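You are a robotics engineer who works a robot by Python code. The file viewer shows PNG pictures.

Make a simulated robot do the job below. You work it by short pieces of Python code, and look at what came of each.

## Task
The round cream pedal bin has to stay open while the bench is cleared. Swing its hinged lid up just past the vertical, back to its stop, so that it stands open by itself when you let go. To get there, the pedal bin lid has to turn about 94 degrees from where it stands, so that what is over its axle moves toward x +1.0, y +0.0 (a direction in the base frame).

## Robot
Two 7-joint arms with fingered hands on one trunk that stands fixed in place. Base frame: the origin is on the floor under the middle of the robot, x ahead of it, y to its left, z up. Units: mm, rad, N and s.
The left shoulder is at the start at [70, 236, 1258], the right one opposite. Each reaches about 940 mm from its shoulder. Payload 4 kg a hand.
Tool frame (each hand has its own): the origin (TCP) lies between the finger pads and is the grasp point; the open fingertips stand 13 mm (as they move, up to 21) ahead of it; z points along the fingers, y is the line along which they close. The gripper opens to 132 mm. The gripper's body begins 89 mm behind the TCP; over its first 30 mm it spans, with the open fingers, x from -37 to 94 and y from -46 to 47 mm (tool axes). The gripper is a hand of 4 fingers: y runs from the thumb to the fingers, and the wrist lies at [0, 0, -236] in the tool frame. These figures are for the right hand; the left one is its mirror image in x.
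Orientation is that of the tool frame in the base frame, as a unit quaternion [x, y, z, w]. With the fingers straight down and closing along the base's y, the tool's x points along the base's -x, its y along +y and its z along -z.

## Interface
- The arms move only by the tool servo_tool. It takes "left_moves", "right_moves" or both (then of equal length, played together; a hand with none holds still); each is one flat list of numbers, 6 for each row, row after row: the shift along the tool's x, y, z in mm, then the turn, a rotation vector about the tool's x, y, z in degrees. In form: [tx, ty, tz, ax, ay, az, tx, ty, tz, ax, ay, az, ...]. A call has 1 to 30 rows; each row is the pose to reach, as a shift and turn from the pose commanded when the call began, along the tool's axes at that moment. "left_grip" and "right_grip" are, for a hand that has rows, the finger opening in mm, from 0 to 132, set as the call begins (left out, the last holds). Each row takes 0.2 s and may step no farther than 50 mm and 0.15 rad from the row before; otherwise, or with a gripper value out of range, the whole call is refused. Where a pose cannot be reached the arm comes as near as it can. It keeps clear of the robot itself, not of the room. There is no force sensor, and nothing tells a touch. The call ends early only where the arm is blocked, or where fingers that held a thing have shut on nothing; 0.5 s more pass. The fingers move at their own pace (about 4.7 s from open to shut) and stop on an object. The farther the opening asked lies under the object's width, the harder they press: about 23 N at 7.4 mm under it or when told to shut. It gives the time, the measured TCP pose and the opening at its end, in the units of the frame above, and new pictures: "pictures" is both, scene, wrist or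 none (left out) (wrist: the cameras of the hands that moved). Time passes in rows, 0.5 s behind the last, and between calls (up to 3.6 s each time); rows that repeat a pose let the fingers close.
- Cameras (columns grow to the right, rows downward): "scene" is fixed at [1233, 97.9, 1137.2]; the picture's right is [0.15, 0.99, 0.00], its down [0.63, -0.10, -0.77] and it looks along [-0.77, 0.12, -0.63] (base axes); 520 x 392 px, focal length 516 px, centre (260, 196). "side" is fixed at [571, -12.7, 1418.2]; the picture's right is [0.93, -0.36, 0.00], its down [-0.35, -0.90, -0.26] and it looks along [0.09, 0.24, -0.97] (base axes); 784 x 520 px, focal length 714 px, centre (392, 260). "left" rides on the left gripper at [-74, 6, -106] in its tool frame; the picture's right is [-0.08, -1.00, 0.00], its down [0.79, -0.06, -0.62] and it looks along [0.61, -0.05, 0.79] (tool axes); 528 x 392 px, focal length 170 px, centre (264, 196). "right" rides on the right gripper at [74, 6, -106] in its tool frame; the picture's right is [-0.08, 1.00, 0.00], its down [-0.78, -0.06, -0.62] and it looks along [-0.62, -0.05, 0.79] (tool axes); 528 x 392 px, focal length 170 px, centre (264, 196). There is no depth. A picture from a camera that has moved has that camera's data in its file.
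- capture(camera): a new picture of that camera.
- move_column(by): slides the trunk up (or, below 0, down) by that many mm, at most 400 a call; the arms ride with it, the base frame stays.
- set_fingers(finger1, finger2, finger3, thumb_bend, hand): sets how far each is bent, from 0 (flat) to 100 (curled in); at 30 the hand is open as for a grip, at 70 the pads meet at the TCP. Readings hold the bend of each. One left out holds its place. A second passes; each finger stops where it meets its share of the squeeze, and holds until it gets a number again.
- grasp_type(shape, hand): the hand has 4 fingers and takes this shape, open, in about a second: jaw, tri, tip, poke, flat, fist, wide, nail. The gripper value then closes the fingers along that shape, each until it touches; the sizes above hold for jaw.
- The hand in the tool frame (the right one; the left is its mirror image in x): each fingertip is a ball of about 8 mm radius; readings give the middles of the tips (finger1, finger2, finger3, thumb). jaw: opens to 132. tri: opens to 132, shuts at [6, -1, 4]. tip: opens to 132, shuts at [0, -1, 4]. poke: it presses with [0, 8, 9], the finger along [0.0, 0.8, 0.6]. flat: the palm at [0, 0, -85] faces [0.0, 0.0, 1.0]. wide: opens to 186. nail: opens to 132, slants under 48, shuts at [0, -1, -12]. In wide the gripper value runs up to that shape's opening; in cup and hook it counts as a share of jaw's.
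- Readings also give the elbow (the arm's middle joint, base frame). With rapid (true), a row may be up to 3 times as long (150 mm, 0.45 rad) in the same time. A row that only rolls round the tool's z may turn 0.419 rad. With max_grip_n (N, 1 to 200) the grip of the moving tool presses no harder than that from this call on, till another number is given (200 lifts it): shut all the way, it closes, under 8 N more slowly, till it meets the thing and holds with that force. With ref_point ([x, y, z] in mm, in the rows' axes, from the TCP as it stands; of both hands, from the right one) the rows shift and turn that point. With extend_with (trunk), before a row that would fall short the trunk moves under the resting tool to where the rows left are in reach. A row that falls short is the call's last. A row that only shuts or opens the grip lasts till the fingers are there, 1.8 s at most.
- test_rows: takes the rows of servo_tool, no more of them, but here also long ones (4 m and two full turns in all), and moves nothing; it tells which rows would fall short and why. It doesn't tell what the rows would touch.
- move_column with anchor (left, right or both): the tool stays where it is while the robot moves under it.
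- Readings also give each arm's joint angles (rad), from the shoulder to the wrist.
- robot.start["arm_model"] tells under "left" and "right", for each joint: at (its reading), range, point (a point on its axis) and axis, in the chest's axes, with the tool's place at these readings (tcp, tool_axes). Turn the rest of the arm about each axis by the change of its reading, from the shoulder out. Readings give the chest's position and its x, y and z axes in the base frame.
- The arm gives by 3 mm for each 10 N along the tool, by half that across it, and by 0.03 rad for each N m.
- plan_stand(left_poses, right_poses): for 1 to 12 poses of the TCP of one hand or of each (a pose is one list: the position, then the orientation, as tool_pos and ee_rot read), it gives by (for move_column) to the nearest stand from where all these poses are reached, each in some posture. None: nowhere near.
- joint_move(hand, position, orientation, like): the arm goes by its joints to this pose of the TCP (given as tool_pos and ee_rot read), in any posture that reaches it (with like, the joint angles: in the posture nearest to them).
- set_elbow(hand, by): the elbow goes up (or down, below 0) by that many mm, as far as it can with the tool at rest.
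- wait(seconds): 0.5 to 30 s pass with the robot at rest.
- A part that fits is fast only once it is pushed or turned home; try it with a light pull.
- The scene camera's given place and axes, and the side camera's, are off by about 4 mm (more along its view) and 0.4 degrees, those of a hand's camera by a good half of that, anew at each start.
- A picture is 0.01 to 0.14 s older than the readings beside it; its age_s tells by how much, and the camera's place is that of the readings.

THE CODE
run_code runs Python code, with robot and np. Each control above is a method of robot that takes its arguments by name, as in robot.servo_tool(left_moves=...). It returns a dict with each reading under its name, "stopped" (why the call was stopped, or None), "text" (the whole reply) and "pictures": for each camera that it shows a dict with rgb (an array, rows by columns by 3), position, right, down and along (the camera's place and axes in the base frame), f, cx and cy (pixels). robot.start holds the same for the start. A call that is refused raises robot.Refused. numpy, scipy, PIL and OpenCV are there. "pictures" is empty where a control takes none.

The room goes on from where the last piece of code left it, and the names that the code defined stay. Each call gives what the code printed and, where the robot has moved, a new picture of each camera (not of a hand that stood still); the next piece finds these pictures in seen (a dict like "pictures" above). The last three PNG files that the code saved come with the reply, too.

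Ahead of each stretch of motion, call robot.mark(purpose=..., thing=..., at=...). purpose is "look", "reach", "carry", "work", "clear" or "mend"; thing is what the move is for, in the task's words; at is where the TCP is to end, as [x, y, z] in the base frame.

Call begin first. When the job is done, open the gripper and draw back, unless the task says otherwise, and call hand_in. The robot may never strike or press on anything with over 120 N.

Request:
begin()

```text
The code runs in /workdir/runs/start0.
time_s: 0.0
left_tool_pos: [437.6, 315.6, 787.6]
left_ee_rot: [0.0, 1.0, 0.0, -0.001]
left_finger_gap: 131.8
left_shape: jaw
left_bend: [30.0, 30.0, 30.0, 30.0]
left_fingertips: [[-23.0, 74.6, 5.1], [-0.5, 74.1, 4.5], [22.9, 73.3, 5.4], [-0.5, -76.0, 3.9]]
left_joint angles: [-0.009, 0.124, 0.075, 1.976, 0.305, -1.993, 1.216]
left_elbow: [94.2, 279.4, 912.5]
right_tool_pos: [399.6, -93.9, 744.0]
right_ee_rot: [0.0, 1.0, 0.0, -0.002]
right_finger_gap: 132.0
right_shape: jaw
right_bend: [30.0, 30.0, 30.0, 30.0]
right_fingertips: [[23.4, 74.4, 4.6], [-0.6, 74.2, 5.0], [-23.6, 74.0, 5.3], [0.0, -74.7, 3.7]]
right_joint angles: [1.028, 0.483, -1.536, 1.813, -1.463, -0.518, 1.293]
right_elbow: [343.1, -369.7, 1094.2]
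trunk travel left (down, up): [-737.0, 203.0]
chest position: [4.9, 0.6, 1257.0]
chest axes: [[1.0, -0.0002, -0.0028], [0.0002, 1.0, -0.0003], [0.0028, 0.0003, 1.0]]
at 0 s; pictures: scene, right, left, side
```

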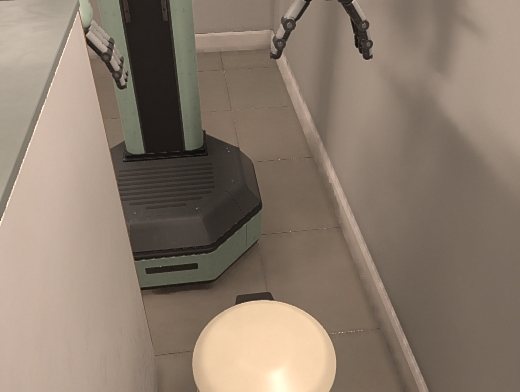

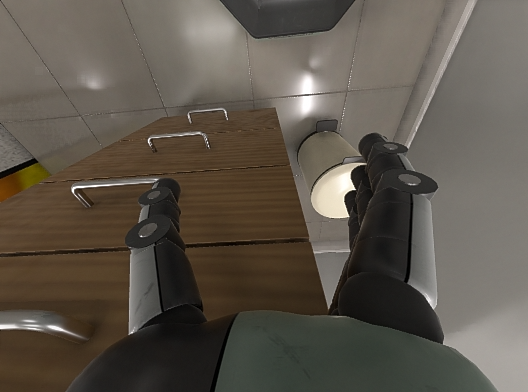

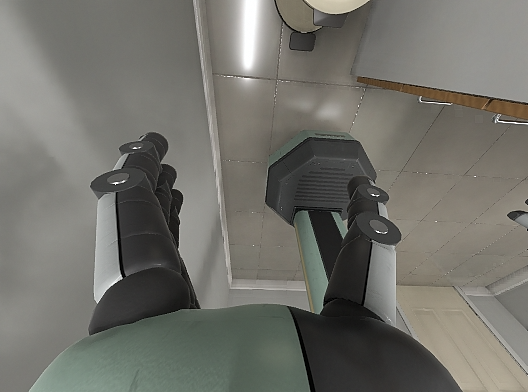

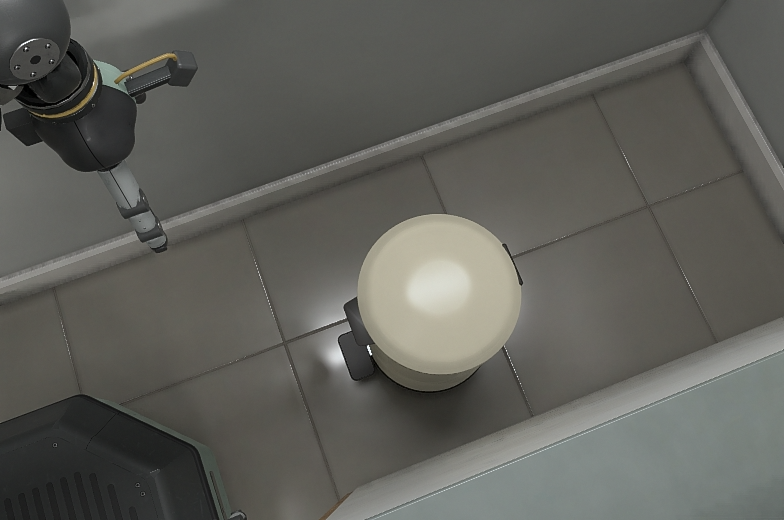

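```python
from PIL import Image
import numpy as np
S=robot.start
print(S.keys())
P=S['pictures']
for k,v in P.items():
    print(k,{a:(b if a!='rgb' else b.shape) for a,b in v.items()})
def crop(p,box,s,name):
    im=Image.fromarray(p['rgb']).crop(box)
    im=im.resize((im.width*s,im.height*s),Image.BICUBIC); im.save(name)
crop(P['side'],(320,190,550,410),5,'a.png')
crop(P['scene'],(170,270,360,392),6,'b.png')
crop(P['right'],(270,100,400,240),7,'c.png')
print(S['arm_model'])
```

```text
dict_keys(['stopped', 'text', 'time_s', 'left_tool_pos', 'left_ee_rot', 'left_finger_gap', 'left_shape', 'left_bend', 'left_fingertips', 'left_joint angles', 'left_elbow', 'right_tool_pos', 'right_ee_rot', 'right_finger_gap', 'right_shape', 'right_bend', 'right_fingertips', 'right_joint angles', 'right_elbow', 'trunk travel left (down, up)', 'chest position', 'chest axes', 'pictures', 'arm_model'])
scene {'position': array([1233. ,   97.9, 1137.2]), 'right': array([0.1506, 0.9886, 0.    ]), 'down': array([ 0.6255, -0.0953, -0.7744]), 'along': array([-0.7656,  0.1166, -0.6327]), 'f': 515.5, 'cx': 260.0, 'cy': 196.0, 'age_s': 0.055, 'rgb': (392, 520, 3)}
right {'position': array([325.5, -87.8, 849.4]), 'right': array([ 7.820e-02,  9.969e-01, -1.000e-04]), 'down': array([ 0.7861, -0.0616,  0.615 ]), 'along': array([ 0.6132, -0.0481, -0.7885]), 'f': 169.5, 'cx': 264.0, 'cy': 196.0, 'age_s': 0.025, 'rgb': (392, 528, 3)}
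left {'position': array([511. , 321.8, 893.5]), 'right': array([ 0.076 , -0.9971, -0.0013]), 'down': array([-0.7842, -0.0607,  0.6175]), 'along': array([-0.6158, -0.0458, -0.7865]), 'f': 169.5, 'cx': 264.0, 'cy': 196.0, 'age_s': 0.032, 'rgb': (392, 528, 3)}
side {'position': array([ 571. ,  -12.7, 1418.2]), 'right': array([ 0.9329, -0.3602,  0.    ]), 'down': array([-0.3478, -0.9006, -0.2607]), 'along': array([ 0.0939,  0.2432, -0.9654]), 'f': 714.3, 'cx': 392.0, 'cy': 260.0, 'age_s': 0.048, 'rgb': (520, 784, 3)}
{'left': {'at': [-0.00873, 0.12322, 0.07487, 1.97659, 0.30578, -1.99264, 1.2158], 'range': [[-1.15192, 2.96706], [-0.40143, 2.56563], [-2.56563, 2.56563], [0.03491, 2.51327], [-1.46608, 1.46608], [-2.00713, 2.00713], [-3.00197, 3.00197]], 'point': [[66.5, 161.9, 0.5], [66.5, 235.2, 0.5], [65.9, 248.0, -102.9], [95.8, 280.3, -344.1], [365.3, 290.3, -262.1], [432.3, 315.1, -229.6], [432.5, 315.1, -284.6]], 'axis': [[0.0, -1.0, -0.0003], [1.0, 0.0, -0.0059], [0.0059, -0.1232, 0.9924], [0.0741, -0.9896, -0.1232], [-0.3882, -0.1425, 0.9105], [0.3473, -0.9378, 0.0013], [-0.0046, -0.0003, 1.0]], 'slides': [False, False, False, False, False, False, False], 'tcp': [433.4, 315.2, -466.0], 'tool_axes': [[-1.0, 0.0003, -0.0046], [0.0003, 1.0, 0.0003], [0.0046, 0.0003, -1.0]]}, 'right': {'at': [1.02748, 0.48346, -1.53572, 1.81392, -1.46189, -0.51889, 1.29329], 'range': [[-1.15192, 2.96706], [-0.40143, 2.56563], [-2.56563, 2.56563], [0.03491, 2.51327], [-1.46608, 1.46608], [-2.00713, 2.00713], [-3.00197, 3.00197]], 'point': [[66.5, -162.6, 0.4], [66.5, -235.8, 0.4], [145.6, -284.3, -47.1], [343.3, -369.5, -164.4], [431.6, -105.0, -205.9], [394.4, -94.3, -274.2], [394.7, -94.2, -329.2]], 'axis': [[0.0, -1.0, -0.0003], [-0.5145, 0.0002, -0.8575], [0.7592, -0.4647, -0.4557], [0.5003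, -0.0313, 0.8653], [0.8371, -0.238, -0.4925], [0.2744, 0.9616, 0.0017], [0.0042, 0.0006, -1.0]], 'slides': [False, False, False, False, False, False, False], 'tcp': [395.4, -94.1, -510.6], 'tool_axes': [[-1.0, 0.0004, -0.0042], [0.0004, 1.0, 0.0006], [0.0042, 0.0006, -1.0]]}}
at 0 s; pictures: a.png, b.png, c.png
```

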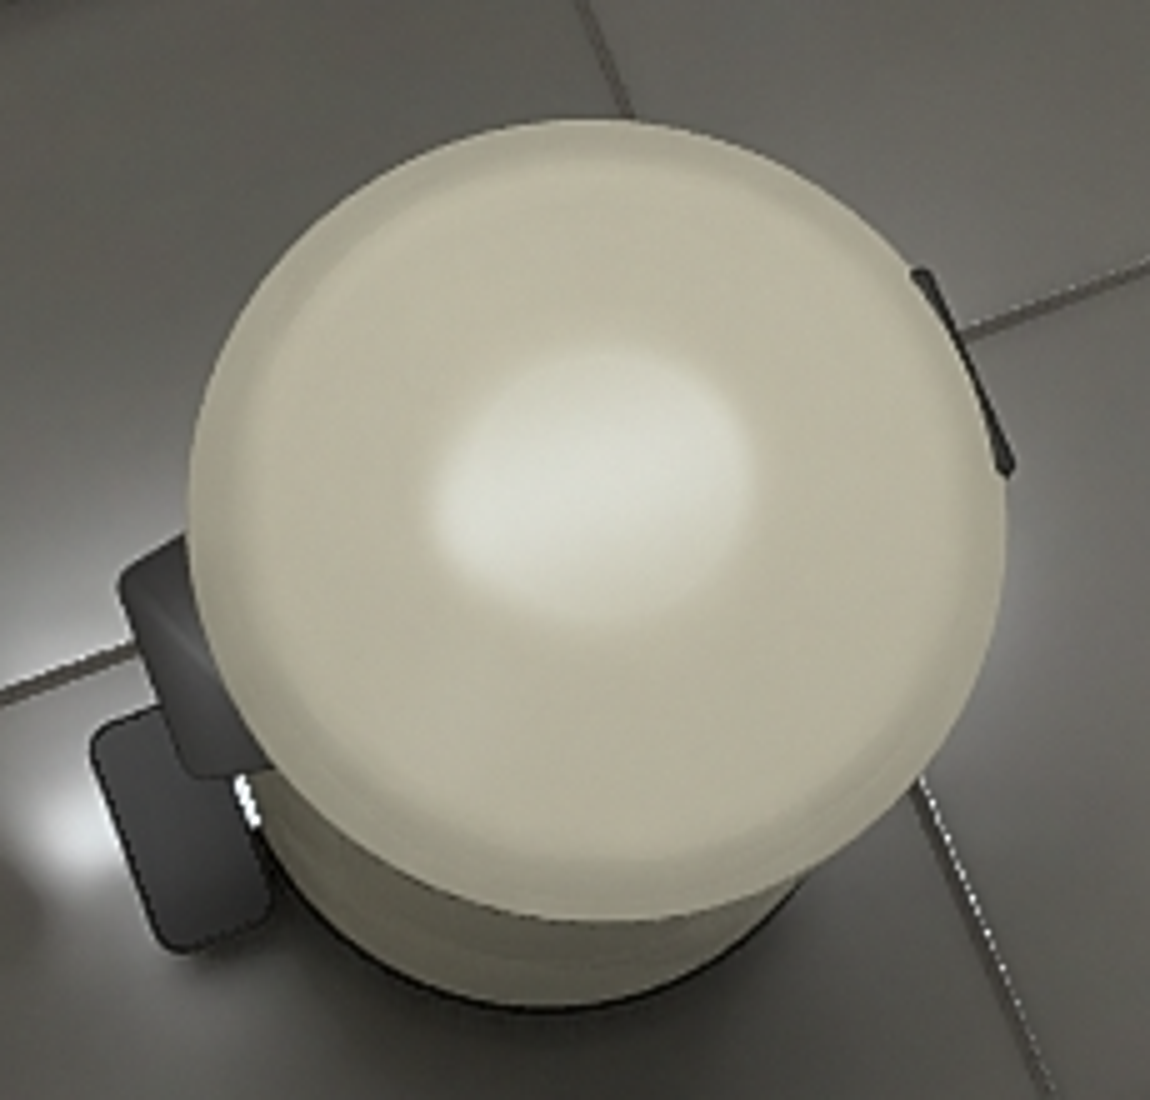

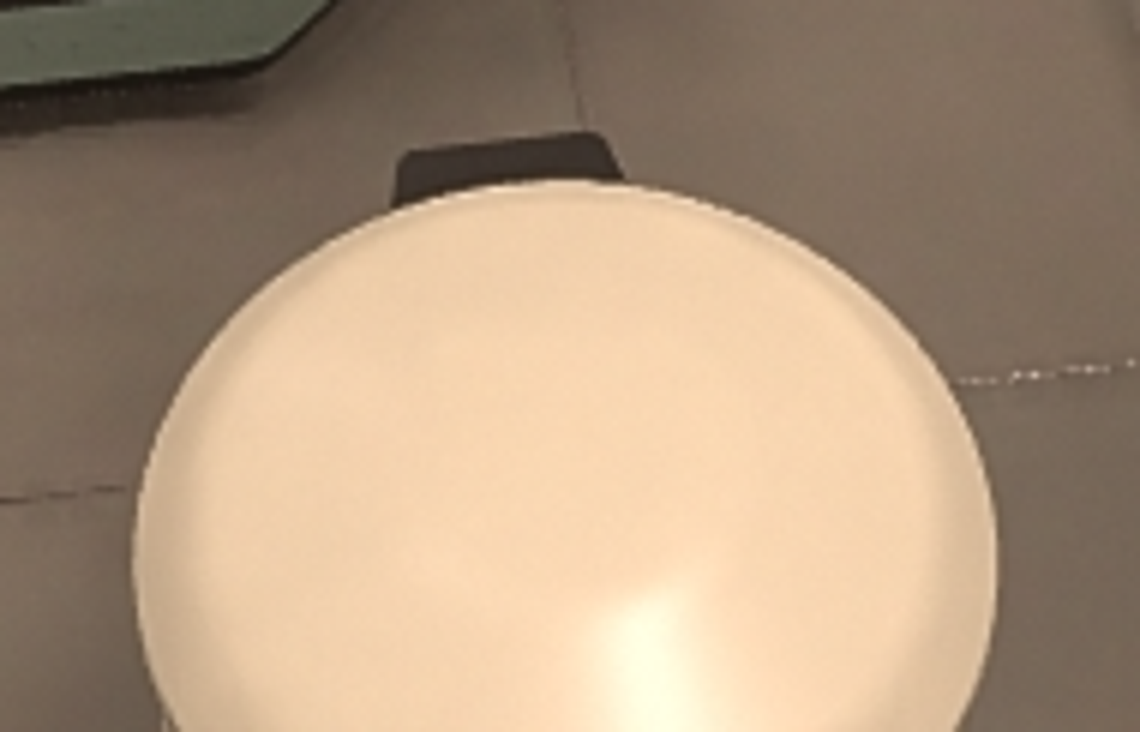

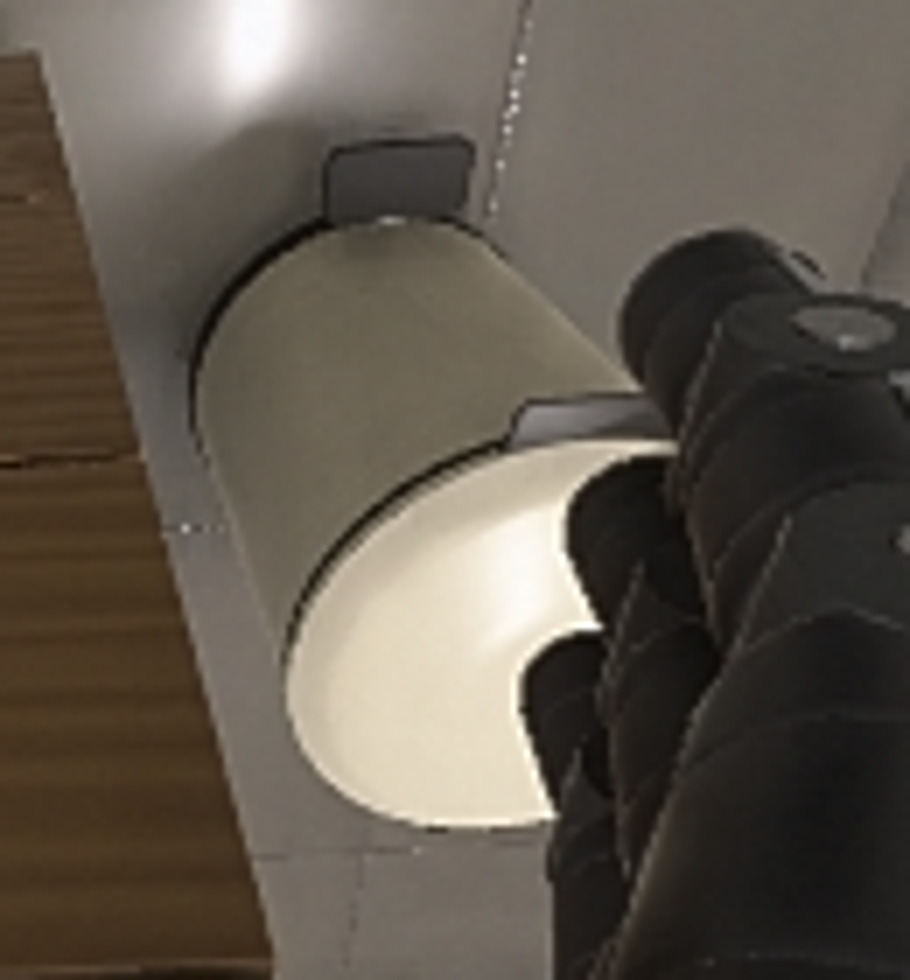

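```python
import cv2
from scipy.optimize import least_squares
from scipy.spatial.transform import Rotation as Rot
def ray(p,u,v):
    d=p['along']+p['right']*(u-p['cx'])/p['f']+p['down']*(v-p['cy'])/p['f']
    return np.array(p['position'],float),d/np.linalg.norm(d)
def proj(p,X):
    d=np.array(X,float)-p['position']
    z=d@p['along']
    return np.stack([p['cx']+p['f']*(d@p['right'])/z,p['cy']+p['f']*(d@p['down'])/z],-1)
def tri(obs):
    A=np.zeros((3,3));b=np.zeros(3)
    for p,u,v in obs:
        o,d=ray(p,u,v);M=np.eye(3)-np.outer(d,d);A+=M;b+=M@o
    X=np.linalg.solve(A,b)
    return X,[np.round(proj(p,X)-[u,v],1) for p,u,v in obs]
def onz(p,u,v,z):
    o,d=ray(p,u,v);return o+d*(z-o[2])/d[2]
sd=lambda x,y:(P['side'],320+x/5,190+y/5)
sc=lambda x,y:(P['scene'],170+x/6,270+y/6)
rt=lambda x,y:(P['right'],270+x/7,100+y/7)
np.set_printoptions(precision=1,suppress=True)
print('tab +y',tri([sd(113,573),sc(601,129)]))
print('tab -y',tri([sd(188,781),sc(400,152)]))
print('tab -y',tri([sd(188,781),sc(400,152),rt(520,402)]))
print('tab root +y',tri([sd(186,533),sc(625,180)]))
print('tab root -y',tri([sd(275,768),sc(391,207)]))
print('pedal',tri([sd(168,962),rt(325,145)]),tri([sd(82,732),rt(476,133)]))
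crop(P['left'],(250,0,400,100),7,'c.png')
# wall, bench
for uv in [(0,307),(245,221),(425,157),(595,97),(698,55),(784,220)]: print('floor edge',onz(P['side'],*uv,0))
for uv in [(278,62),(342,228),(408,391)]: print('floor edge sc',onz(P['scene'],*uv,0))
print('bench corner bottom', onz(P['left'],357,80,0), onz(P['right'],276,108,0), onz(P['side'],352,492,0), onz(P['side'],783,318,0))
print('bench top', [onz(P['side'],366,519,z) for z in (850,900,950)],[onz(P['scene'],0,219,z) for z in (850,900,950)],[onz(P['scene'],75,5,z) for z in (850,900,950)])
```

```text
tab +y (array([579.3, 217.5, 352.7]), [array([-0.1, -0.1]), array([-0.1,  0. ])])
tab -y (array([578.4, 150.7, 351.8]), [array([-0.3, -0.6]), array([-0.5,  0.1])])
tab -y (array([578.4, 149.8, 350.7]), [array([-0. ,  0.1]), array([-0.9,  0.5]), array([ 0.8, -0.1])])
tab root +y (array([604.2, 220.7, 356.2]), [array([-0.1, -0.3]), array([-0.3,  0.1])])
tab root -y (array([603.9, 144.7, 356.2]), [array([-0.4, -0.8]), array([-0.7,  0.2])])
pedal (array([549.4, 136.3,  23.9]), [array([0.2, 0.2]), array([ 0.1, -0. ])]) (array([548.9, 232.1,  27. ]), [array([0.1, 0.1]), array([ 0.1, -0. ])])
floor edge [-65.5 538.1   0. ]
floor edge [453.1 533.8   0. ]
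floor edge [857.1 532.1   0. ]
floor edge [1257.3  529.5    0. ]
floor edge [1515.9  540.5    0. ]
floor edge [1503.7  130.4    0. ]
floor edge sc [-1199.9   561.6     0. ]
floor edge sc [ 59.  545.5   0. ]
floor edge sc [636.2 545.6   0. ]
bench corner bottom [483.4 -85.4   0. ] [487. -46.   0.] [474.7 -52.1   0. ] [1399.5  -51.7    0. ]
bench top [array([535.5, -50.4, 850. ]), array([538.7, -47. , 900. ]), array([541.8, -43.7, 950. ])] [array([882.8, -68.4, 850. ]), array([943.8, -39.4, 900. ]), array([1004.7,  -10.5,  950. ])] [array([359.7, -70.6, 850. ]), array([511.7, -41.3, 900. ]), array([663.8, -11.9, 950. ])]
at 0 s; pictures: c.png
```

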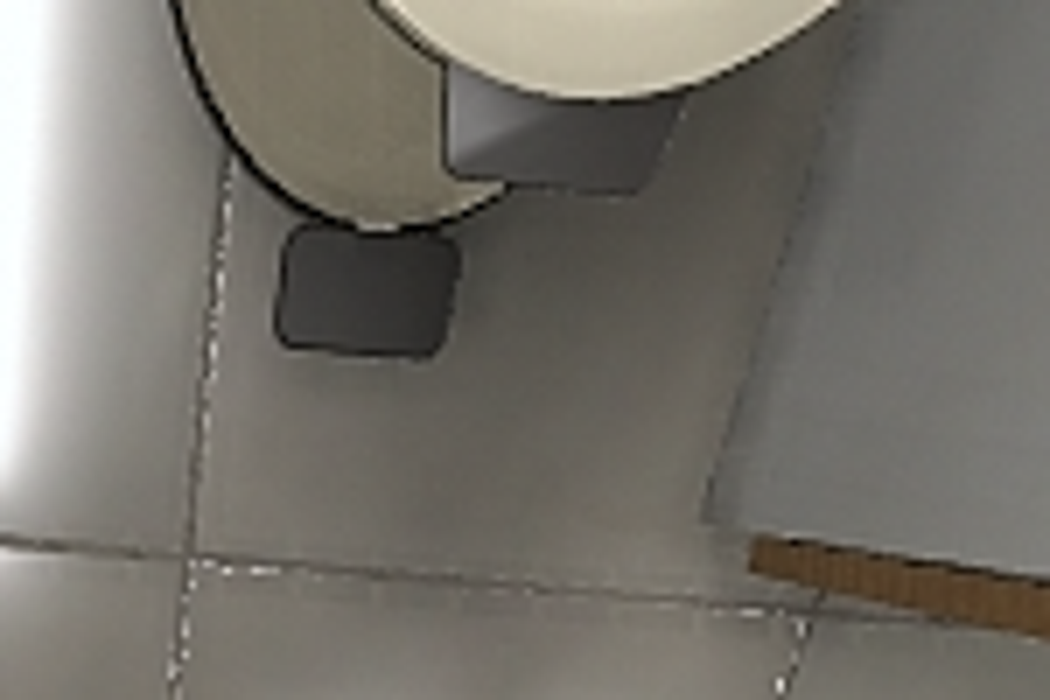

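```python
def onp(p,u,v,ax,val):
    o,d=ray(p,u,v);return o+d*(val-o[ax])/d[ax]
lf=lambda x,y:(P['left'],250+x/7,y/7)
print('tab +y',tri([sd(113,573),sc(601,129),lf(442,180)]))
print('tab -y',tri([sd(188,781),sc(400,152),rt(520,402),lf(640,196)]))
for xy in [(705,522),(752,538),(748,572),(1049,638),(1049,582)]: print(onp(*lf(*xy),1,-50))
for uv in [(276,108),(290,165),(308,240),(326,312)]: print('R',onp(P['right'],*uv,1,-50))
print('handle low', tri([(P['left'],422,101),(P['right'],226,108)]))
print('handle 2', tri([(P['left'],497,120),(P['right'],207,133)]))
# rim edge points
from scipy.ndimage import map_coordinates, gaussian_filter
def edgepts(p,c,r0,r1,angs):
    g=p['rgb'].astype(float); g=g[...,0]+g[...,1]-0.8*g[...,2]
    out=[]
    for a in angs:
        rr=np.arange(r0,r1,0.1)
        u=c[0]+rr*np.cos(a);v=c[1]+rr*np.sin(a)
        s=map_coordinates(g,[v-0.5,u-0.5],order=3,mode='nearest')
        d=np.gradient(gaussian_filter(s,4));i=np.argmin(d)
        out.append((u[i],v[i]))
    return np.array(out)
e1=edgepts(P['side'],(439.5,294),76,87,np.radians(np.arange(0,360,6)))
e2=edgepts(P['scene'],(264,364),58,78,np.radians(np.arange(165,378,5)))
def res(x):
    r=[]
    for p,e in ((P['side'],e1),(P['scene'],e2)):
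        for u,v in e:
            X=onz(p,u,v,x[2]);r.append(np.hypot(X[0]-x[0],X[1]-x[1])-x[3])
    return np.array(r)
f=least_squares(res,[720,184,360,120],loss='soft_l1');print(f.x,np.std(res(f.x)))
for z in (345,355,365): print('hinge ends',onz(*sd(930,266),z),onz(*sd(1017,468),z),onz(*sd(910,272),z),onz(*sd(1000,478),z))
crop(P['scene'],(0,0,280,300),4,'a.png')
crop(P['right'],(0,0,528,392),2,'b.png')
crop(P['left'],(264,0,528,260),4,'c.png')
```

```text
tab +y (array([582.2, 216.9, 356.7]), [array([ 1.7, -1. ]), array([-0.1, -0.2]), array([-0.2,  1.7])])
tab -y (array([581. , 150.1, 351.6]), [array([ 1.5, -0.8]), array([-0.6,  1.2]), array([0.8, 0.8]), array([-0.6,  3.7])])
[500.  -50.    1.4]
[495.7 -50.   72. ]
[480.4 -50.   81.5]
[478.9 -50.  355. ]
[495.9 -50.  339.6]
R [471.7 -50.   80.5]
R [482.3 -50.  556. ]
R [488.1 -50.  727.3]
R [488.  -50.  798.8]
handle low (array([ 440.3, -227. ,  225.6]), [array([-3.1,  2.6]), array([-0.6,  3.1])])
handle 2 (array([ 442.1, -226.2,  468.8]), [array([-4.3,  2.1]), array([-0.7,  3. ])])
[723.5 182.7 354.1 124.9] 0.8354749653876103
hinge ends [851.8 218.8 345. ] [850.9 149.5 345. ] [845.2 219.2 345. ] [844.7 148.5 345. ]
hinge ends [849.2 216.6 355. ] [848.3 148.  355. ] [842.6 217.1 355. ] [842.2 147.  355. ]
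hinge ends [846.5 214.5 365. ] [845.7 146.4 365. ] [840.  214.9 365. ] [839.6 145.5 365. ]
at 0 s; pictures: a.png, b.png, c.png
```

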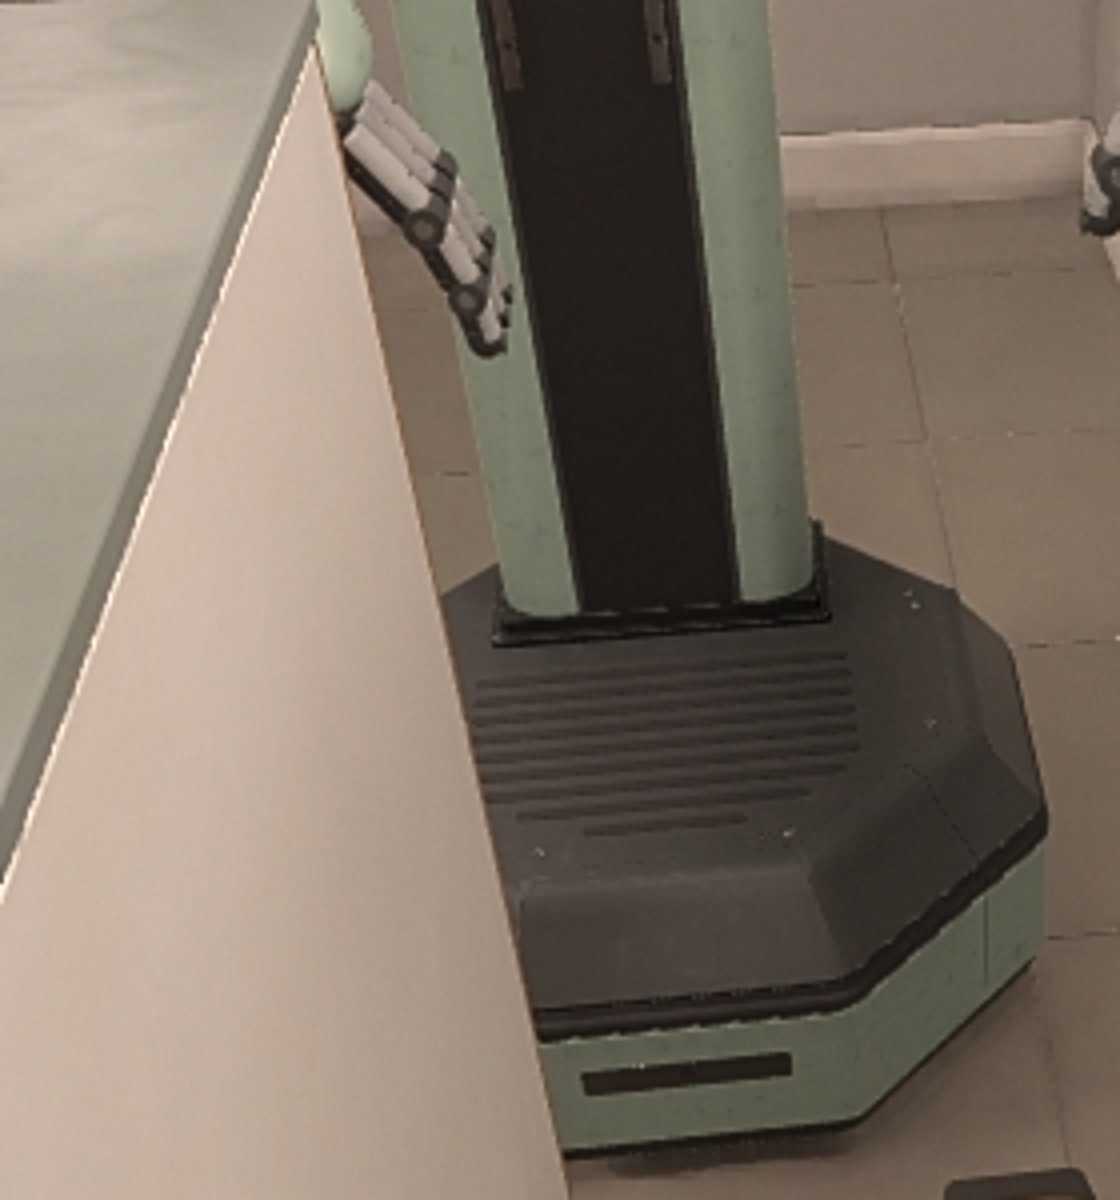

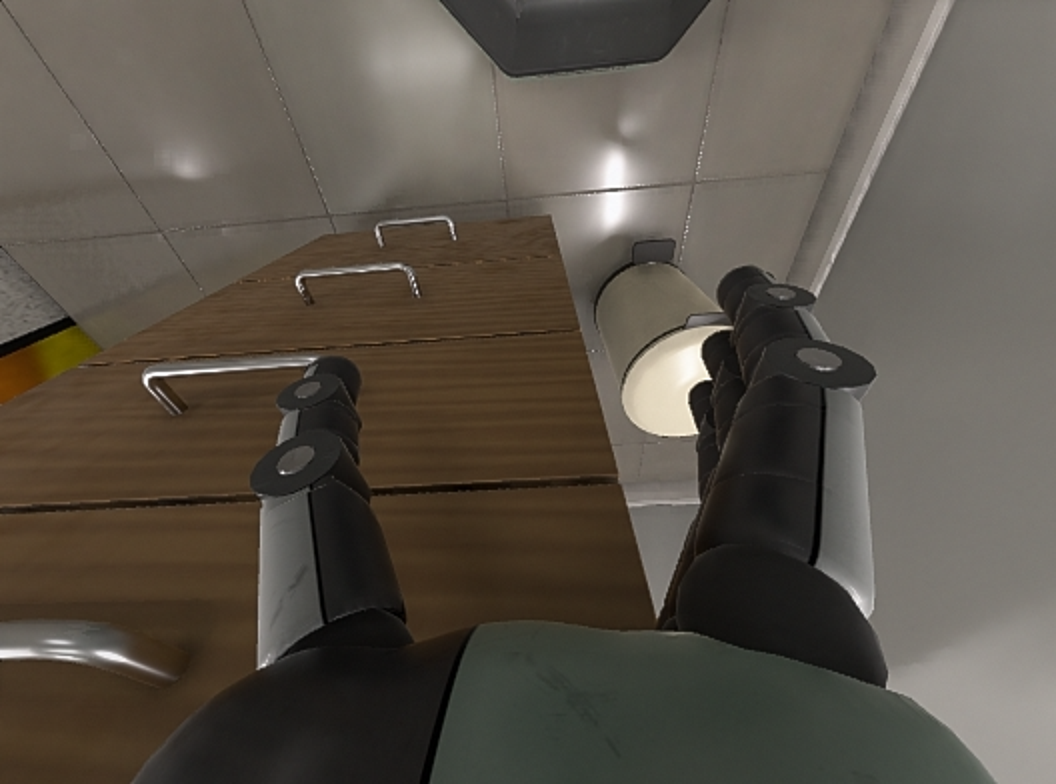

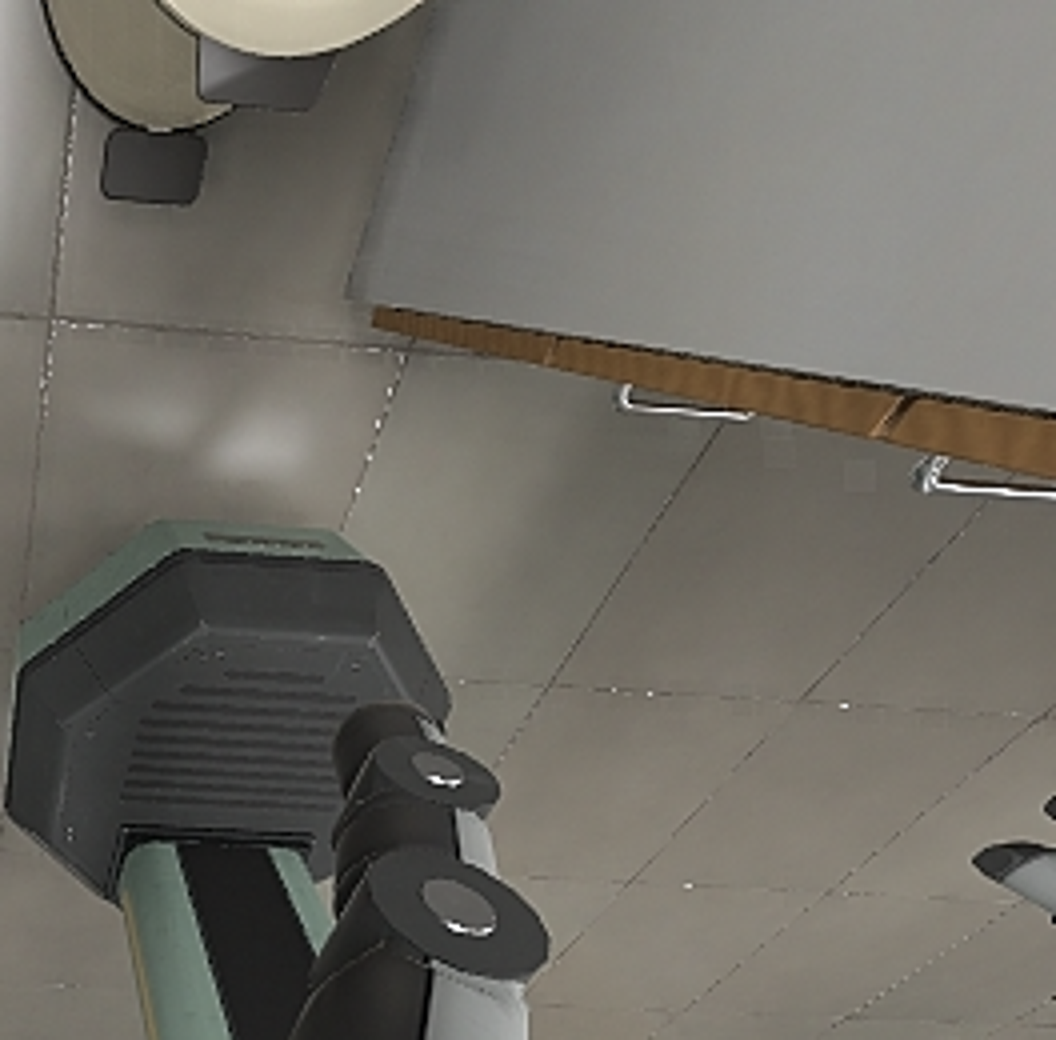

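```python
AM=S['arm_model']
def fk(hand,q,chest,axes=np.array(S['chest axes'])):
    m=AM[hand];R=np.eye(3);t=np.zeros(3);pts=[]
    for i in range(7):
        p=np.array(m['point'][i]);a=np.array(m['axis'][i]);a=a/np.linalg.norm(a)
        pts.append(R@p+t)
        Ri=Rot.from_rotvec(a*(q[i]-m['at'][i])).as_matrix()
        t=R@(p-Ri@p)+t;R=R@Ri
    C=axes.T
    return C@(R@np.array(m['tcp'])+t)+chest, C@R@np.array(m['tool_axes']).T, np.array(pts)@C.T+chest
def ik(hand,pos,Rm,q0,chest):
    lo,hi=np.array(AM[hand]['range']).T
    def r(q):
        p,Rr,_=fk(hand,q,chest)
        return np.r_[p-pos,300*Rot.from_matrix(Rr@Rm.T).as_rotvec(),2*(q-q0)]
    f=least_squares(r,np.clip(q0,lo+1e-3,hi-1e-3),bounds=(lo,hi));return f.x,np.linalg.norm(f.fun[:6])
ch0=np.array(S['chest position'])
q=np.array(S['right_joint angles']);Rr=Rot.from_quat(S['right_ee_rot']).as_matrix()
np.set_printoptions(precision=2,suppress=True,linewidth=160)
for d in range(0,301,40):
    ch=ch0-[0,0,d];q,e=ik('right',np.array(S['right_tool_pos']),Rr,q,ch);pts=fk('right',q,ch)[2]
    print(d,q,round(e,1),pts[3].round(),pts[4].round())
def Rp(pitch):
    a=np.radians(pitch);z=np.array([np.cos(a),0,-np.sin(a)]);y=np.array([np.sin(a),0,np.cos(a)]);return np.c_[np.cross(y,z),y,z]
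H=np.array([846,183,352.])
def lidpt(r,h,ang):
    return H+Rot.from_rotvec([0,np.radians(ang),0]).apply([-r,0,h])
thumb=np.array([0,-37,12.])
poses=[]
for ang in (-2,20,45,70,94):
    Rm=Rp(30);p=lidpt(258,-10,ang)-Rm@thumb;poses.append(list(p)+list(Rot.from_matrix(Rm).as_quat()))
print(np.array(poses))
print(robot.plan_stand(left_poses=poses)['text'])
print(robot.plan_stand(left_poses=poses,right_poses=[list(S['right_tool_pos'])+list(S['right_ee_rot'])]*len(poses))['text'])
```

```text
0 [ 1.03  0.48 -1.54  1.8  -1.46 -0.51  1.28] 0.0 [ 348. -369. 1091.] [ 438. -105. 1049.]
40 [ 1.17  0.49 -1.61  1.91 -1.47 -0.4   1.4 ] 0.0 [ 367. -371. 1092.] [ 431.  -99. 1053.]
80 [ 1.31  0.49 -1.66  1.99 -1.47 -0.29  1.5 ] 0.0 [ 381. -372. 1093.] [ 423.  -96. 1055.]
120 [ 1.44  0.49 -1.69  2.06 -1.47 -0.18  1.57] 0.0 [ 389. -373. 1092.] [ 415.  -94. 1058.]
160 [ 1.56  0.5  -1.69  2.12 -1.47 -0.07  1.62] 0.0 [ 392. -373. 1090.] [ 406.  -94. 1059.]
200 [ 1.67  0.5  -1.69  2.16 -1.47  0.04  1.66] 0.0 [ 390. -375. 1087.] [ 398.  -94. 1059.]
240 [ 1.78  0.51 -1.67  2.19 -1.47  0.16  1.68] 0.0 [ 384. -376. 1082.] [ 389.  -95. 1058.]
280 [ 1.89  0.51 -1.65  2.19 -1.47  0.28  1.69] 0.0 [ 374. -378. 1076.] [ 380.  -96. 1056.]
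[[596.61 183.   371.04   0.61   0.61   0.35   0.35]
 [608.25 183.   468.89   0.61   0.61   0.35   0.35]
 [664.6  183.   565.41   0.61   0.61   0.35   0.35]
 [756.47 183.   629.06   0.61   0.61   0.35   0.35]
 [862.13 183.   648.11   0.61   0.61   0.35   0.35]]
by: -400.0
by: -400.0
at 0 s; pictures: scene, side
```

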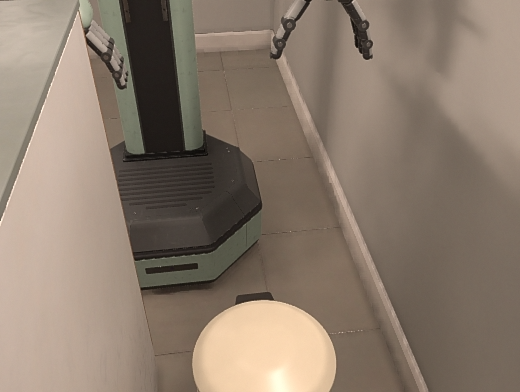

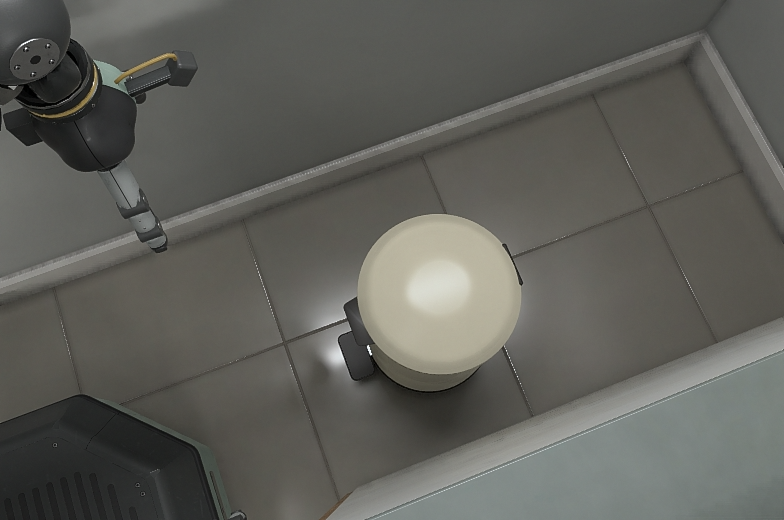

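```python
for d in (220,260,300,350,400):
    ch=ch0-[0,0,d];q=np.array([0.3,0.1,0,1.0,0,-0.3,0.])
    print('drop',d)
    for p in poses:
        q,e=ik('left',np.array(p[:3]),Rot.from_quat(p[3:]).as_matrix(),q,ch);pts=fk('left',q,ch)[2]
        print('  ',q,round(e,1),pts[3].round(),round(np.linalg.norm(pts[5]-pts[1])))
for p in poses: print(robot.plan_stand(left_poses=[p])['text'])
q=np.array(S['right_joint angles'])
for d in range(0,401,50):
    ch=ch0-[0,0,d];q,e=ik('right',np.array(S['right_tool_pos']),Rr,q,ch);pts=fk('right',q,ch)[2]
    print(d,q,round(e,1),pts[3].round(),pts[4].round())
```

```text
drop 220
   [-0.02 -0.06 -0.08  1.08  0.1  -0.01 -0.02] 0.0 [ 95. 211. 690.] 637
   [-0.12 -0.06 -0.09  1.49  0.12 -0.32 -0.06] 0.0 [ 60. 211. 690.] 562
   [-0.   -0.07 -0.1   1.64  0.14 -0.58 -0.1 ] 0.0 [101. 207. 691.] 528
   [ 0.27 -0.08 -0.08  1.48  0.15 -0.7  -0.1 ] 0.0 [195. 205. 712.] 564
   [ 0.62 -0.09 -0.04  1.01  0.11 -0.58 -0.06] 0.0 [299. 205. 774.] 648
drop 260
   [-0.09 -0.05 -0.1   1.28  0.11 -0.15 -0.03] 0.0 [ 71. 214. 649.] 603
   [-0.15 -0.06 -0.11  1.63  0.14 -0.43 -0.07] 0.0 [ 51. 213. 650.] 530
   [ 0.   -0.07 -0.11  1.74  0.17 -0.69 -0.11] 0.0 [103. 208. 651.] 502
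   [ 0.29 -0.08 -0.09  1.57  0.18 -0.81 -0.11] 0.0 [201. 205. 675.] 544
   [ 0.63 -0.09 -0.05  1.11  0.13 -0.69 -0.07] 0.0 [300. 204. 736.] 632
drop 300
   [-0.14 -0.05 -0.11  1.45  0.13 -0.27 -0.03] 0.0 [ 55. 216. 609.] 570
   [-0.16 -0.05 -0.13  1.75  0.16 -0.54 -0.08] 0.0 [ 46. 214. 610.] 500
   [ 0.02 -0.06 -0.13  1.84  0.21 -0.8  -0.14] 0.0 [110. 210. 612.] 478
   [ 0.32 -0.08 -0.11  1.64  0.21 -0.91 -0.14] 0.0 [211. 206. 639.] 527
   [ 0.65 -0.09 -0.05  1.19  0.15 -0.79 -0.09] 0.0 [305. 203. 700.] 618
drop 350
   [-0.18 -0.04 -0.13  1.63  0.15 -0.41 -0.05] 0.0 [ 41. 219. 560.] 529
   [-0.16 -0.05 -0.15  1.89  0.2  -0.68 -0.11] 0.0 [ 47. 215. 560.] 464
   [ 0.06 -0.05 -0.17  1.93  0.28 -0.94 -0.18] 0.0 [125. 213. 563.] 451
   [ 0.38 -0.07 -0.13  1.71  0.27 -1.03 -0.17] 0.0 [228. 207. 597.] 509
   [ 0.69 -0.1  -0.05  1.27  0.18 -0.9  -0.13] 0.0 [315. 200. 660.] 605
drop 400
   [-0.19 -0.03 -0.15  1.79  0.18 -0.54 -0.07] 0.0 [ 36. 221. 511.] 491
   [-0.13 -0.04 -0.17  2.01  0.26 -0.82 -0.16] 0.0 [ 56. 217. 509.] 431
   [ 0.13 -0.01 -0.22  2.01  0.39 -1.08 -0.22] 0.0 [149. 224. 517.] 429
   [ 0.45 -0.06 -0.16  1.76  0.34 -1.16 -0.22] 0.0 [250. 211. 559.] 496
   [ 0.74 -0.11 -0.05  1.32  0.22 -1.01 -0.17] 0.0 [328. 197. 625.] 595
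by: -300.0
by: -300.0
by: -200.0
by: -300.0
by: -500.0
0 [ 1.03  0.48 -1.54  1.8  -1.46 -0.51  1.28] 0.0 [ 348. -369. 1091.] [ 438. -105. 1049.]
50 [ 1.21  0.49 -1.63  1.93 -1.47 -0.37  1.43] 0.0 [ 371. -371. 1092.] [ 429.  -98. 1053.]
100 [ 1.38  0.49 -1.68  2.03 -1.47 -0.24  1.53] 0.0 [ 386. -372. 1093.] [ 419.  -95. 1057.]
150 [ 1.53  0.5  -1.69  2.11 -1.47 -0.1   1.61] 0.0 [ 391. -373. 1091.] [ 409.  -94. 1058.]
200 [ 1.67  0.5  -1.69  2.16 -1.47  0.04  1.66] 0.0 [ 390. -375. 1087.] [ 398.  -94. 1059.]
250 [ 1.81  0.51 -1.67  2.19 -1.47  0.19  1.68] 0.0 [ 382. -377. 1081.] [ 386.  -96. 1058.]
300 [ 1.95  0.51 -1.65  2.19 -1.47  0.33  1.68] 0.0 [ 368. -378. 1072.] [ 375.  -97. 1055.]
350 [ 2.09  0.51 -1.64  2.17 -1.47  0.48  1.66] 0.0 [ 349. -378. 1062.] [ 365.  -97. 1050.]
400 [ 2.23  0.51 -1.66  2.11 -1.47  0.62  1.61] 0.0 [ 325. -376. 1051.] [ 356.  -96. 1045.]
at 0 s; pictures: scene, side
```

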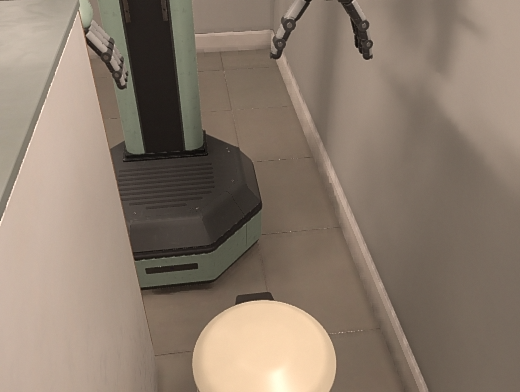

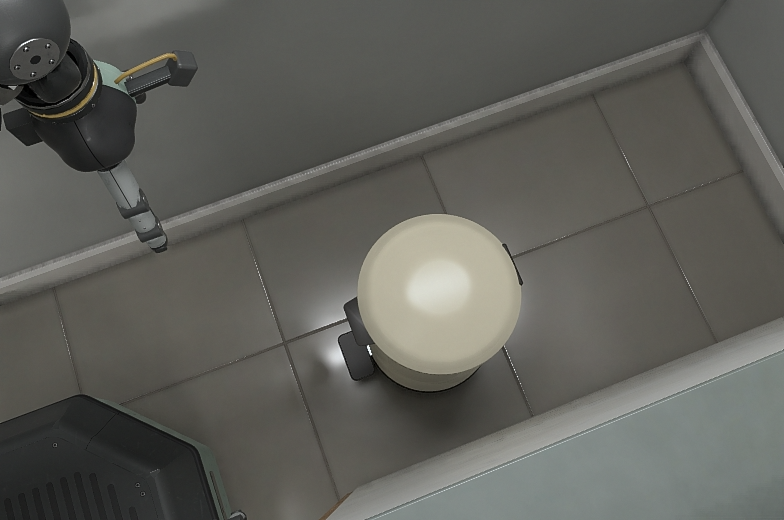

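```python
robot.mark(purpose="reach",thing="pedal bin lid",at=[437.6,315.6,507.6])
r=robot.move_column(by=-280,anchor="right")
print(r['text'])
```

```text
time_s: 4.5
left_tool_pos: [437.9, 316.4, 509.2]
left_ee_rot: [0.0, 1.0, 0.0, -0.001]
left_finger_gap: 131.8
left_shape: jaw
left_bend: [30.0, 30.0, 30.0, 30.0]
left_fingertips: [[-23.0, 74.6, 5.1], [-0.5, 74.1, 4.5], [22.9, 73.3, 5.4], [-0.5, -76.0, 3.9]]
left_joint angles: [-0.005, 0.124, 0.073, 1.974, 0.307, -1.995, 1.215]
left_elbow: [96.2, 281.3, 632.7]
right_tool_pos: [399.3, -93.8, 745.6]
right_ee_rot: [0.0, 1.0, 0.0, -0.002]
right_finger_gap: 132.0
right_shape: jaw
right_bend: [30.0, 30.0, 30.0, 30.0]
right_fingertips: [[23.4, 74.4, 4.6], [-0.6, 74.2, 5.0], [-23.6, 74.0, 5.3], [0.0, -74.7, 3.7]]
right_joint angles: [1.899, 0.51, -1.653, 2.203, -1.464, 0.276, 1.696]
right_elbow: [369.5, -377.0, 1079.1]
trunk travel left (down, up): [-457.0, 483.0]
chest position: [3.1, -0.1, 977.9]
chest axes: [[1.0, 0.0, -0.0029], [0.0, 1.0, -0.0003], [0.0029, 0.0003, 1.0]]
at 5 s; pictures: scene, left, side
```

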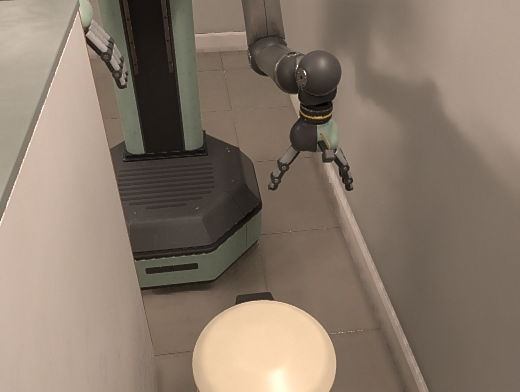

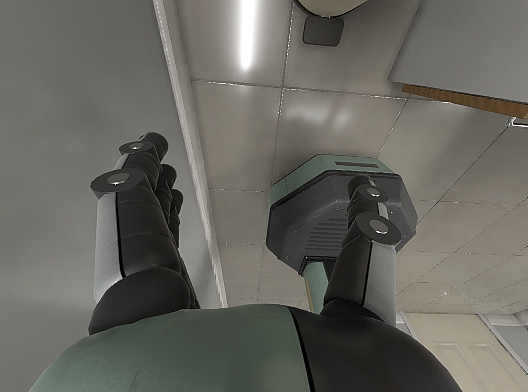

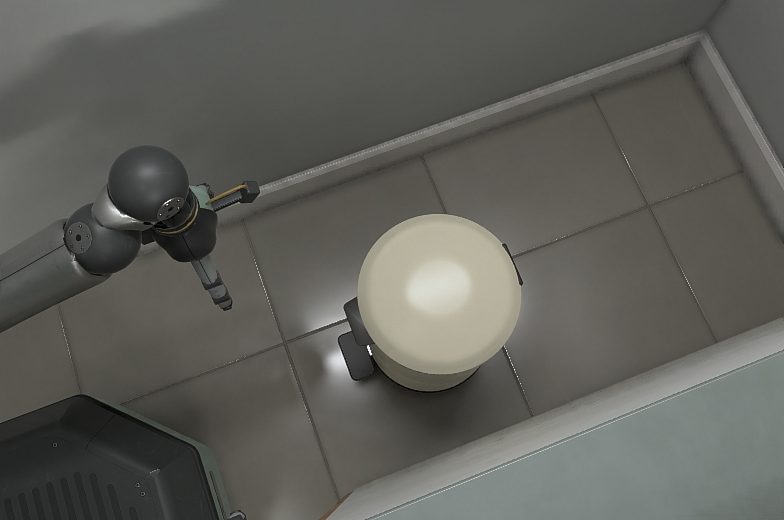

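```python
from scipy.spatial.transform import Slerp
cur={'p':np.array(r['left_tool_pos'],float),'R':Rot.from_quat(r['left_ee_rot']).as_matrix()}
def rows_of(path):
    out=[]
    for p,Rm in path:
        out+=list(cur['R'].T@(np.array(p)-cur['p']))+list(np.degrees(Rot.from_matrix(cur['R'].T@Rm).as_rotvec()))
    return [float(x) for x in out]
def ease(n,a=0.22):
    t=(np.arange(n)+.5)/n;v=np.minimum(1,np.minimum(t/a,(1-t)/a));return np.cumsum(v)/v.sum()
def go(path,**kw):
    rr=robot.servo_tool(left_moves=rows_of(path),**kw)
    cur['p'],cur['R']=np.array(path[-1][0],float),path[-1][1]
    return rr
p0=cur['p'];p1=np.array([465,190,385.]);p2=np.array([545,183,366.])
sl=Slerp([0,1],Rot.from_matrix([cur['R'],Rp(25)]))
path=[((1-s)**2*p0+2*s*(1-s)*p1+s*s*p2,sl(min(s,1)).as_matrix()) for s in ease(17)]
print(robot.test_rows(left_moves=rows_of(path))['text'])
print(max(Rot.from_matrix(a[1].T@b[1]).magnitude() for a,b in zip(path,path[1:])))
ch=np.array(r['chest position']);q=np.array(r['left_joint angles'])
for p,Rm in path[::2]:
    q,e=ik('left',p,Rm,q,ch);pts=fk('left',q,ch)[2];print(p.round(),q,round(e,1),pts[3].round(),pts[5].round())
```

```text
every row is in reach
left fingertips at the last pose, as now bent (base frame): [[580.0, 159.0, 431.0], [580.0, 182.0, 431.0], [580.0, 205.0, 431.0], [516.0, 182.0, 296.0]]
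0.14042718840592694
[438. 314. 507.] [-0.01  0.13  0.06  1.97  0.3  -1.97  1.21] 0.0 [ 98. 281. 634.] [437. 312. 743.]
[443. 294. 488.] [-0.07  0.15 -0.04  1.98  0.27 -1.84  1.24] 0.0 [ 77. 287. 633.] [424. 277. 722.]
[454. 263. 456.] [-0.12  0.3  -0.28  1.97  0.25 -1.59  1.34] 0.0 [ 58. 328. 642.] [398. 223. 683.]
[467. 236. 429.] [-0.02  0.53 -0.68  1.91  0.37 -1.39  1.45] 0.0 [ 88. 395. 669.] [372. 183. 639.]
[482. 215. 406.] [ 0.18  0.62 -1.12  1.79  0.71 -1.21  1.3 ] 0.0 [136. 414. 686.] [350. 159. 594.]
[500. 199. 388.] [ 0.25  0.59 -1.32  1.64  0.88 -0.99  1.11] 0.0 [153. 402. 683.] [334. 151. 549.]
[521. 188. 375.] [ 0.29  0.56 -1.44  1.49  0.92 -0.75  1.02] 0.0 [163. 393. 682.] [326. 159. 506.]
[539. 184. 368.] [ 0.33  0.54 -1.52  1.36  0.93 -0.57  0.97] 0.0 [173. 388. 682.] [328. 176. 475.]
[545. 183. 366.] [ 0.34  0.54 -1.54  1.31  0.93 -0.5   0.96] 0.0 [177. 386. 683.] [331. 183. 466.]
at 5 s; pictures: scene, side
```

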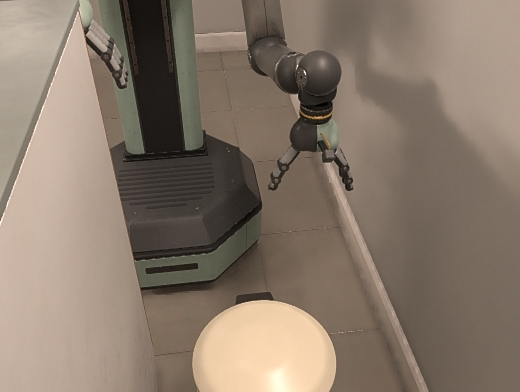

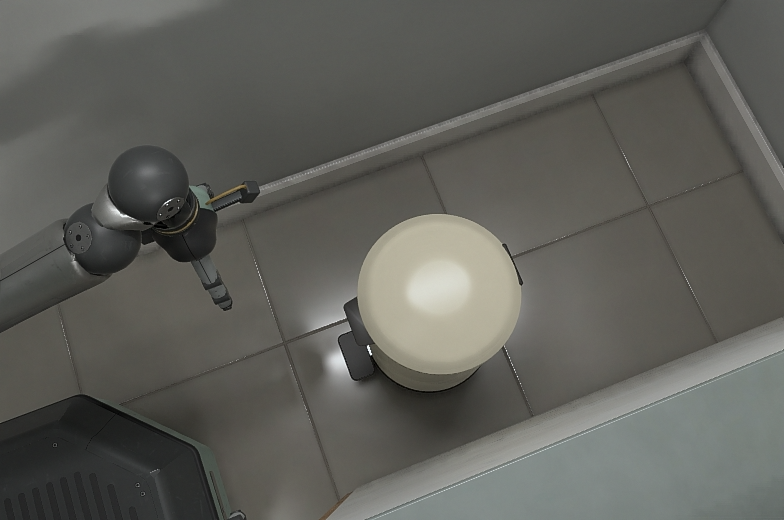

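```python
R0=np.diag([-1.,1,-1])
path=[((1-s)**2*p0+2*s*(1-s)*p1+s*s*p2,Rot.from_euler('y',-65*s,degrees=True).as_matrix()@Rot.from_euler('z',-90*s,degrees=True).as_matrix()@R0) for s in ease(18)]
assert np.allclose(path[-1][1],Rp(25),atol=1e-6)
t=robot.test_rows(left_moves=rows_of(path))['text'];print(t)
if t.startswith('every row'):
    robot.mark(purpose="reach",thing="pedal bin lid",at=[float(x) for x in p2])
    r=go(path,left_grip=45,pictures='both');print(r['text'])
    P1=r['pictures']
    crop(P1['left'],(130,60,400,300),4,'a.png')
    crop(P1['side'],(240,220,440,400),5,'b.png')
    crop(P1['scene'],(180,210,340,340),6,'c.png')
```

```text
every row is in reach
left fingertips at the last pose, as now bent (base frame): [[580.0, 159.0, 431.0], [580.0, 182.0, 431.0], [580.0, 205.0, 431.0], [516.0, 182.0, 296.0]]
time_s: 9.3
left_tool_pos: [543.5, 181.3, 368.0]
left_ee_rot: [0.596, 0.595, 0.38, 0.382]
left_finger_gap: 44.6
left_shape: jaw
left_bend: [56.0, 56.0, 56.0, 56.0]
left_fingertips: [[-22.9, 30.1, 5.0], [0.2, 29.9, 5.1], [23.5, 29.8, 5.1], [0.2, -31.5, 3.8]]
left_joint angles: [-0.199, 0.166, -0.419, 1.408, 0.368, -0.077, 0.232]
left_elbow: [29.2, 280.5, 634.9]
right_tool_pos: [398.5, -93.4, 743.0]
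right_ee_rot: [0.0, 1.0, 0.0, -0.002]
right_finger_gap: 132.0
right_shape: jaw
right_bend: [30.0, 30.0, 30.0, 30.0]
right_fingertips: [[23.4, 74.4, 4.6], [-0.6, 74.2, 5.0], [-23.6, 74.0, 5.3], [0.0, -74.7, 3.7]]
right_joint angles: [1.897, 0.51, -1.655, 2.201, -1.464, 0.274, 1.695]
right_elbow: [372.5, -376.8, 1079.9]
left joints allow a turn about the tool's z of: [4.538, -1.571]
trunk travel left (down, up): [-457.0, 483.0]
chest position: [2.6, -0.4, 978.1]
chest axes: [[1.0, 0.0, -0.0024], [0.0, 1.0, 0.0], [0.0024, 0.0, 1.0]]
Traceback (most recent call last):
  File "code8", line 11, in <module>
    crop(P1['side'],(240,220,440,400),5,'b.png')
         ~~^^^^^^^^
KeyError: 'side'
at 9 s; pictures: scene, left, side, a.png
```

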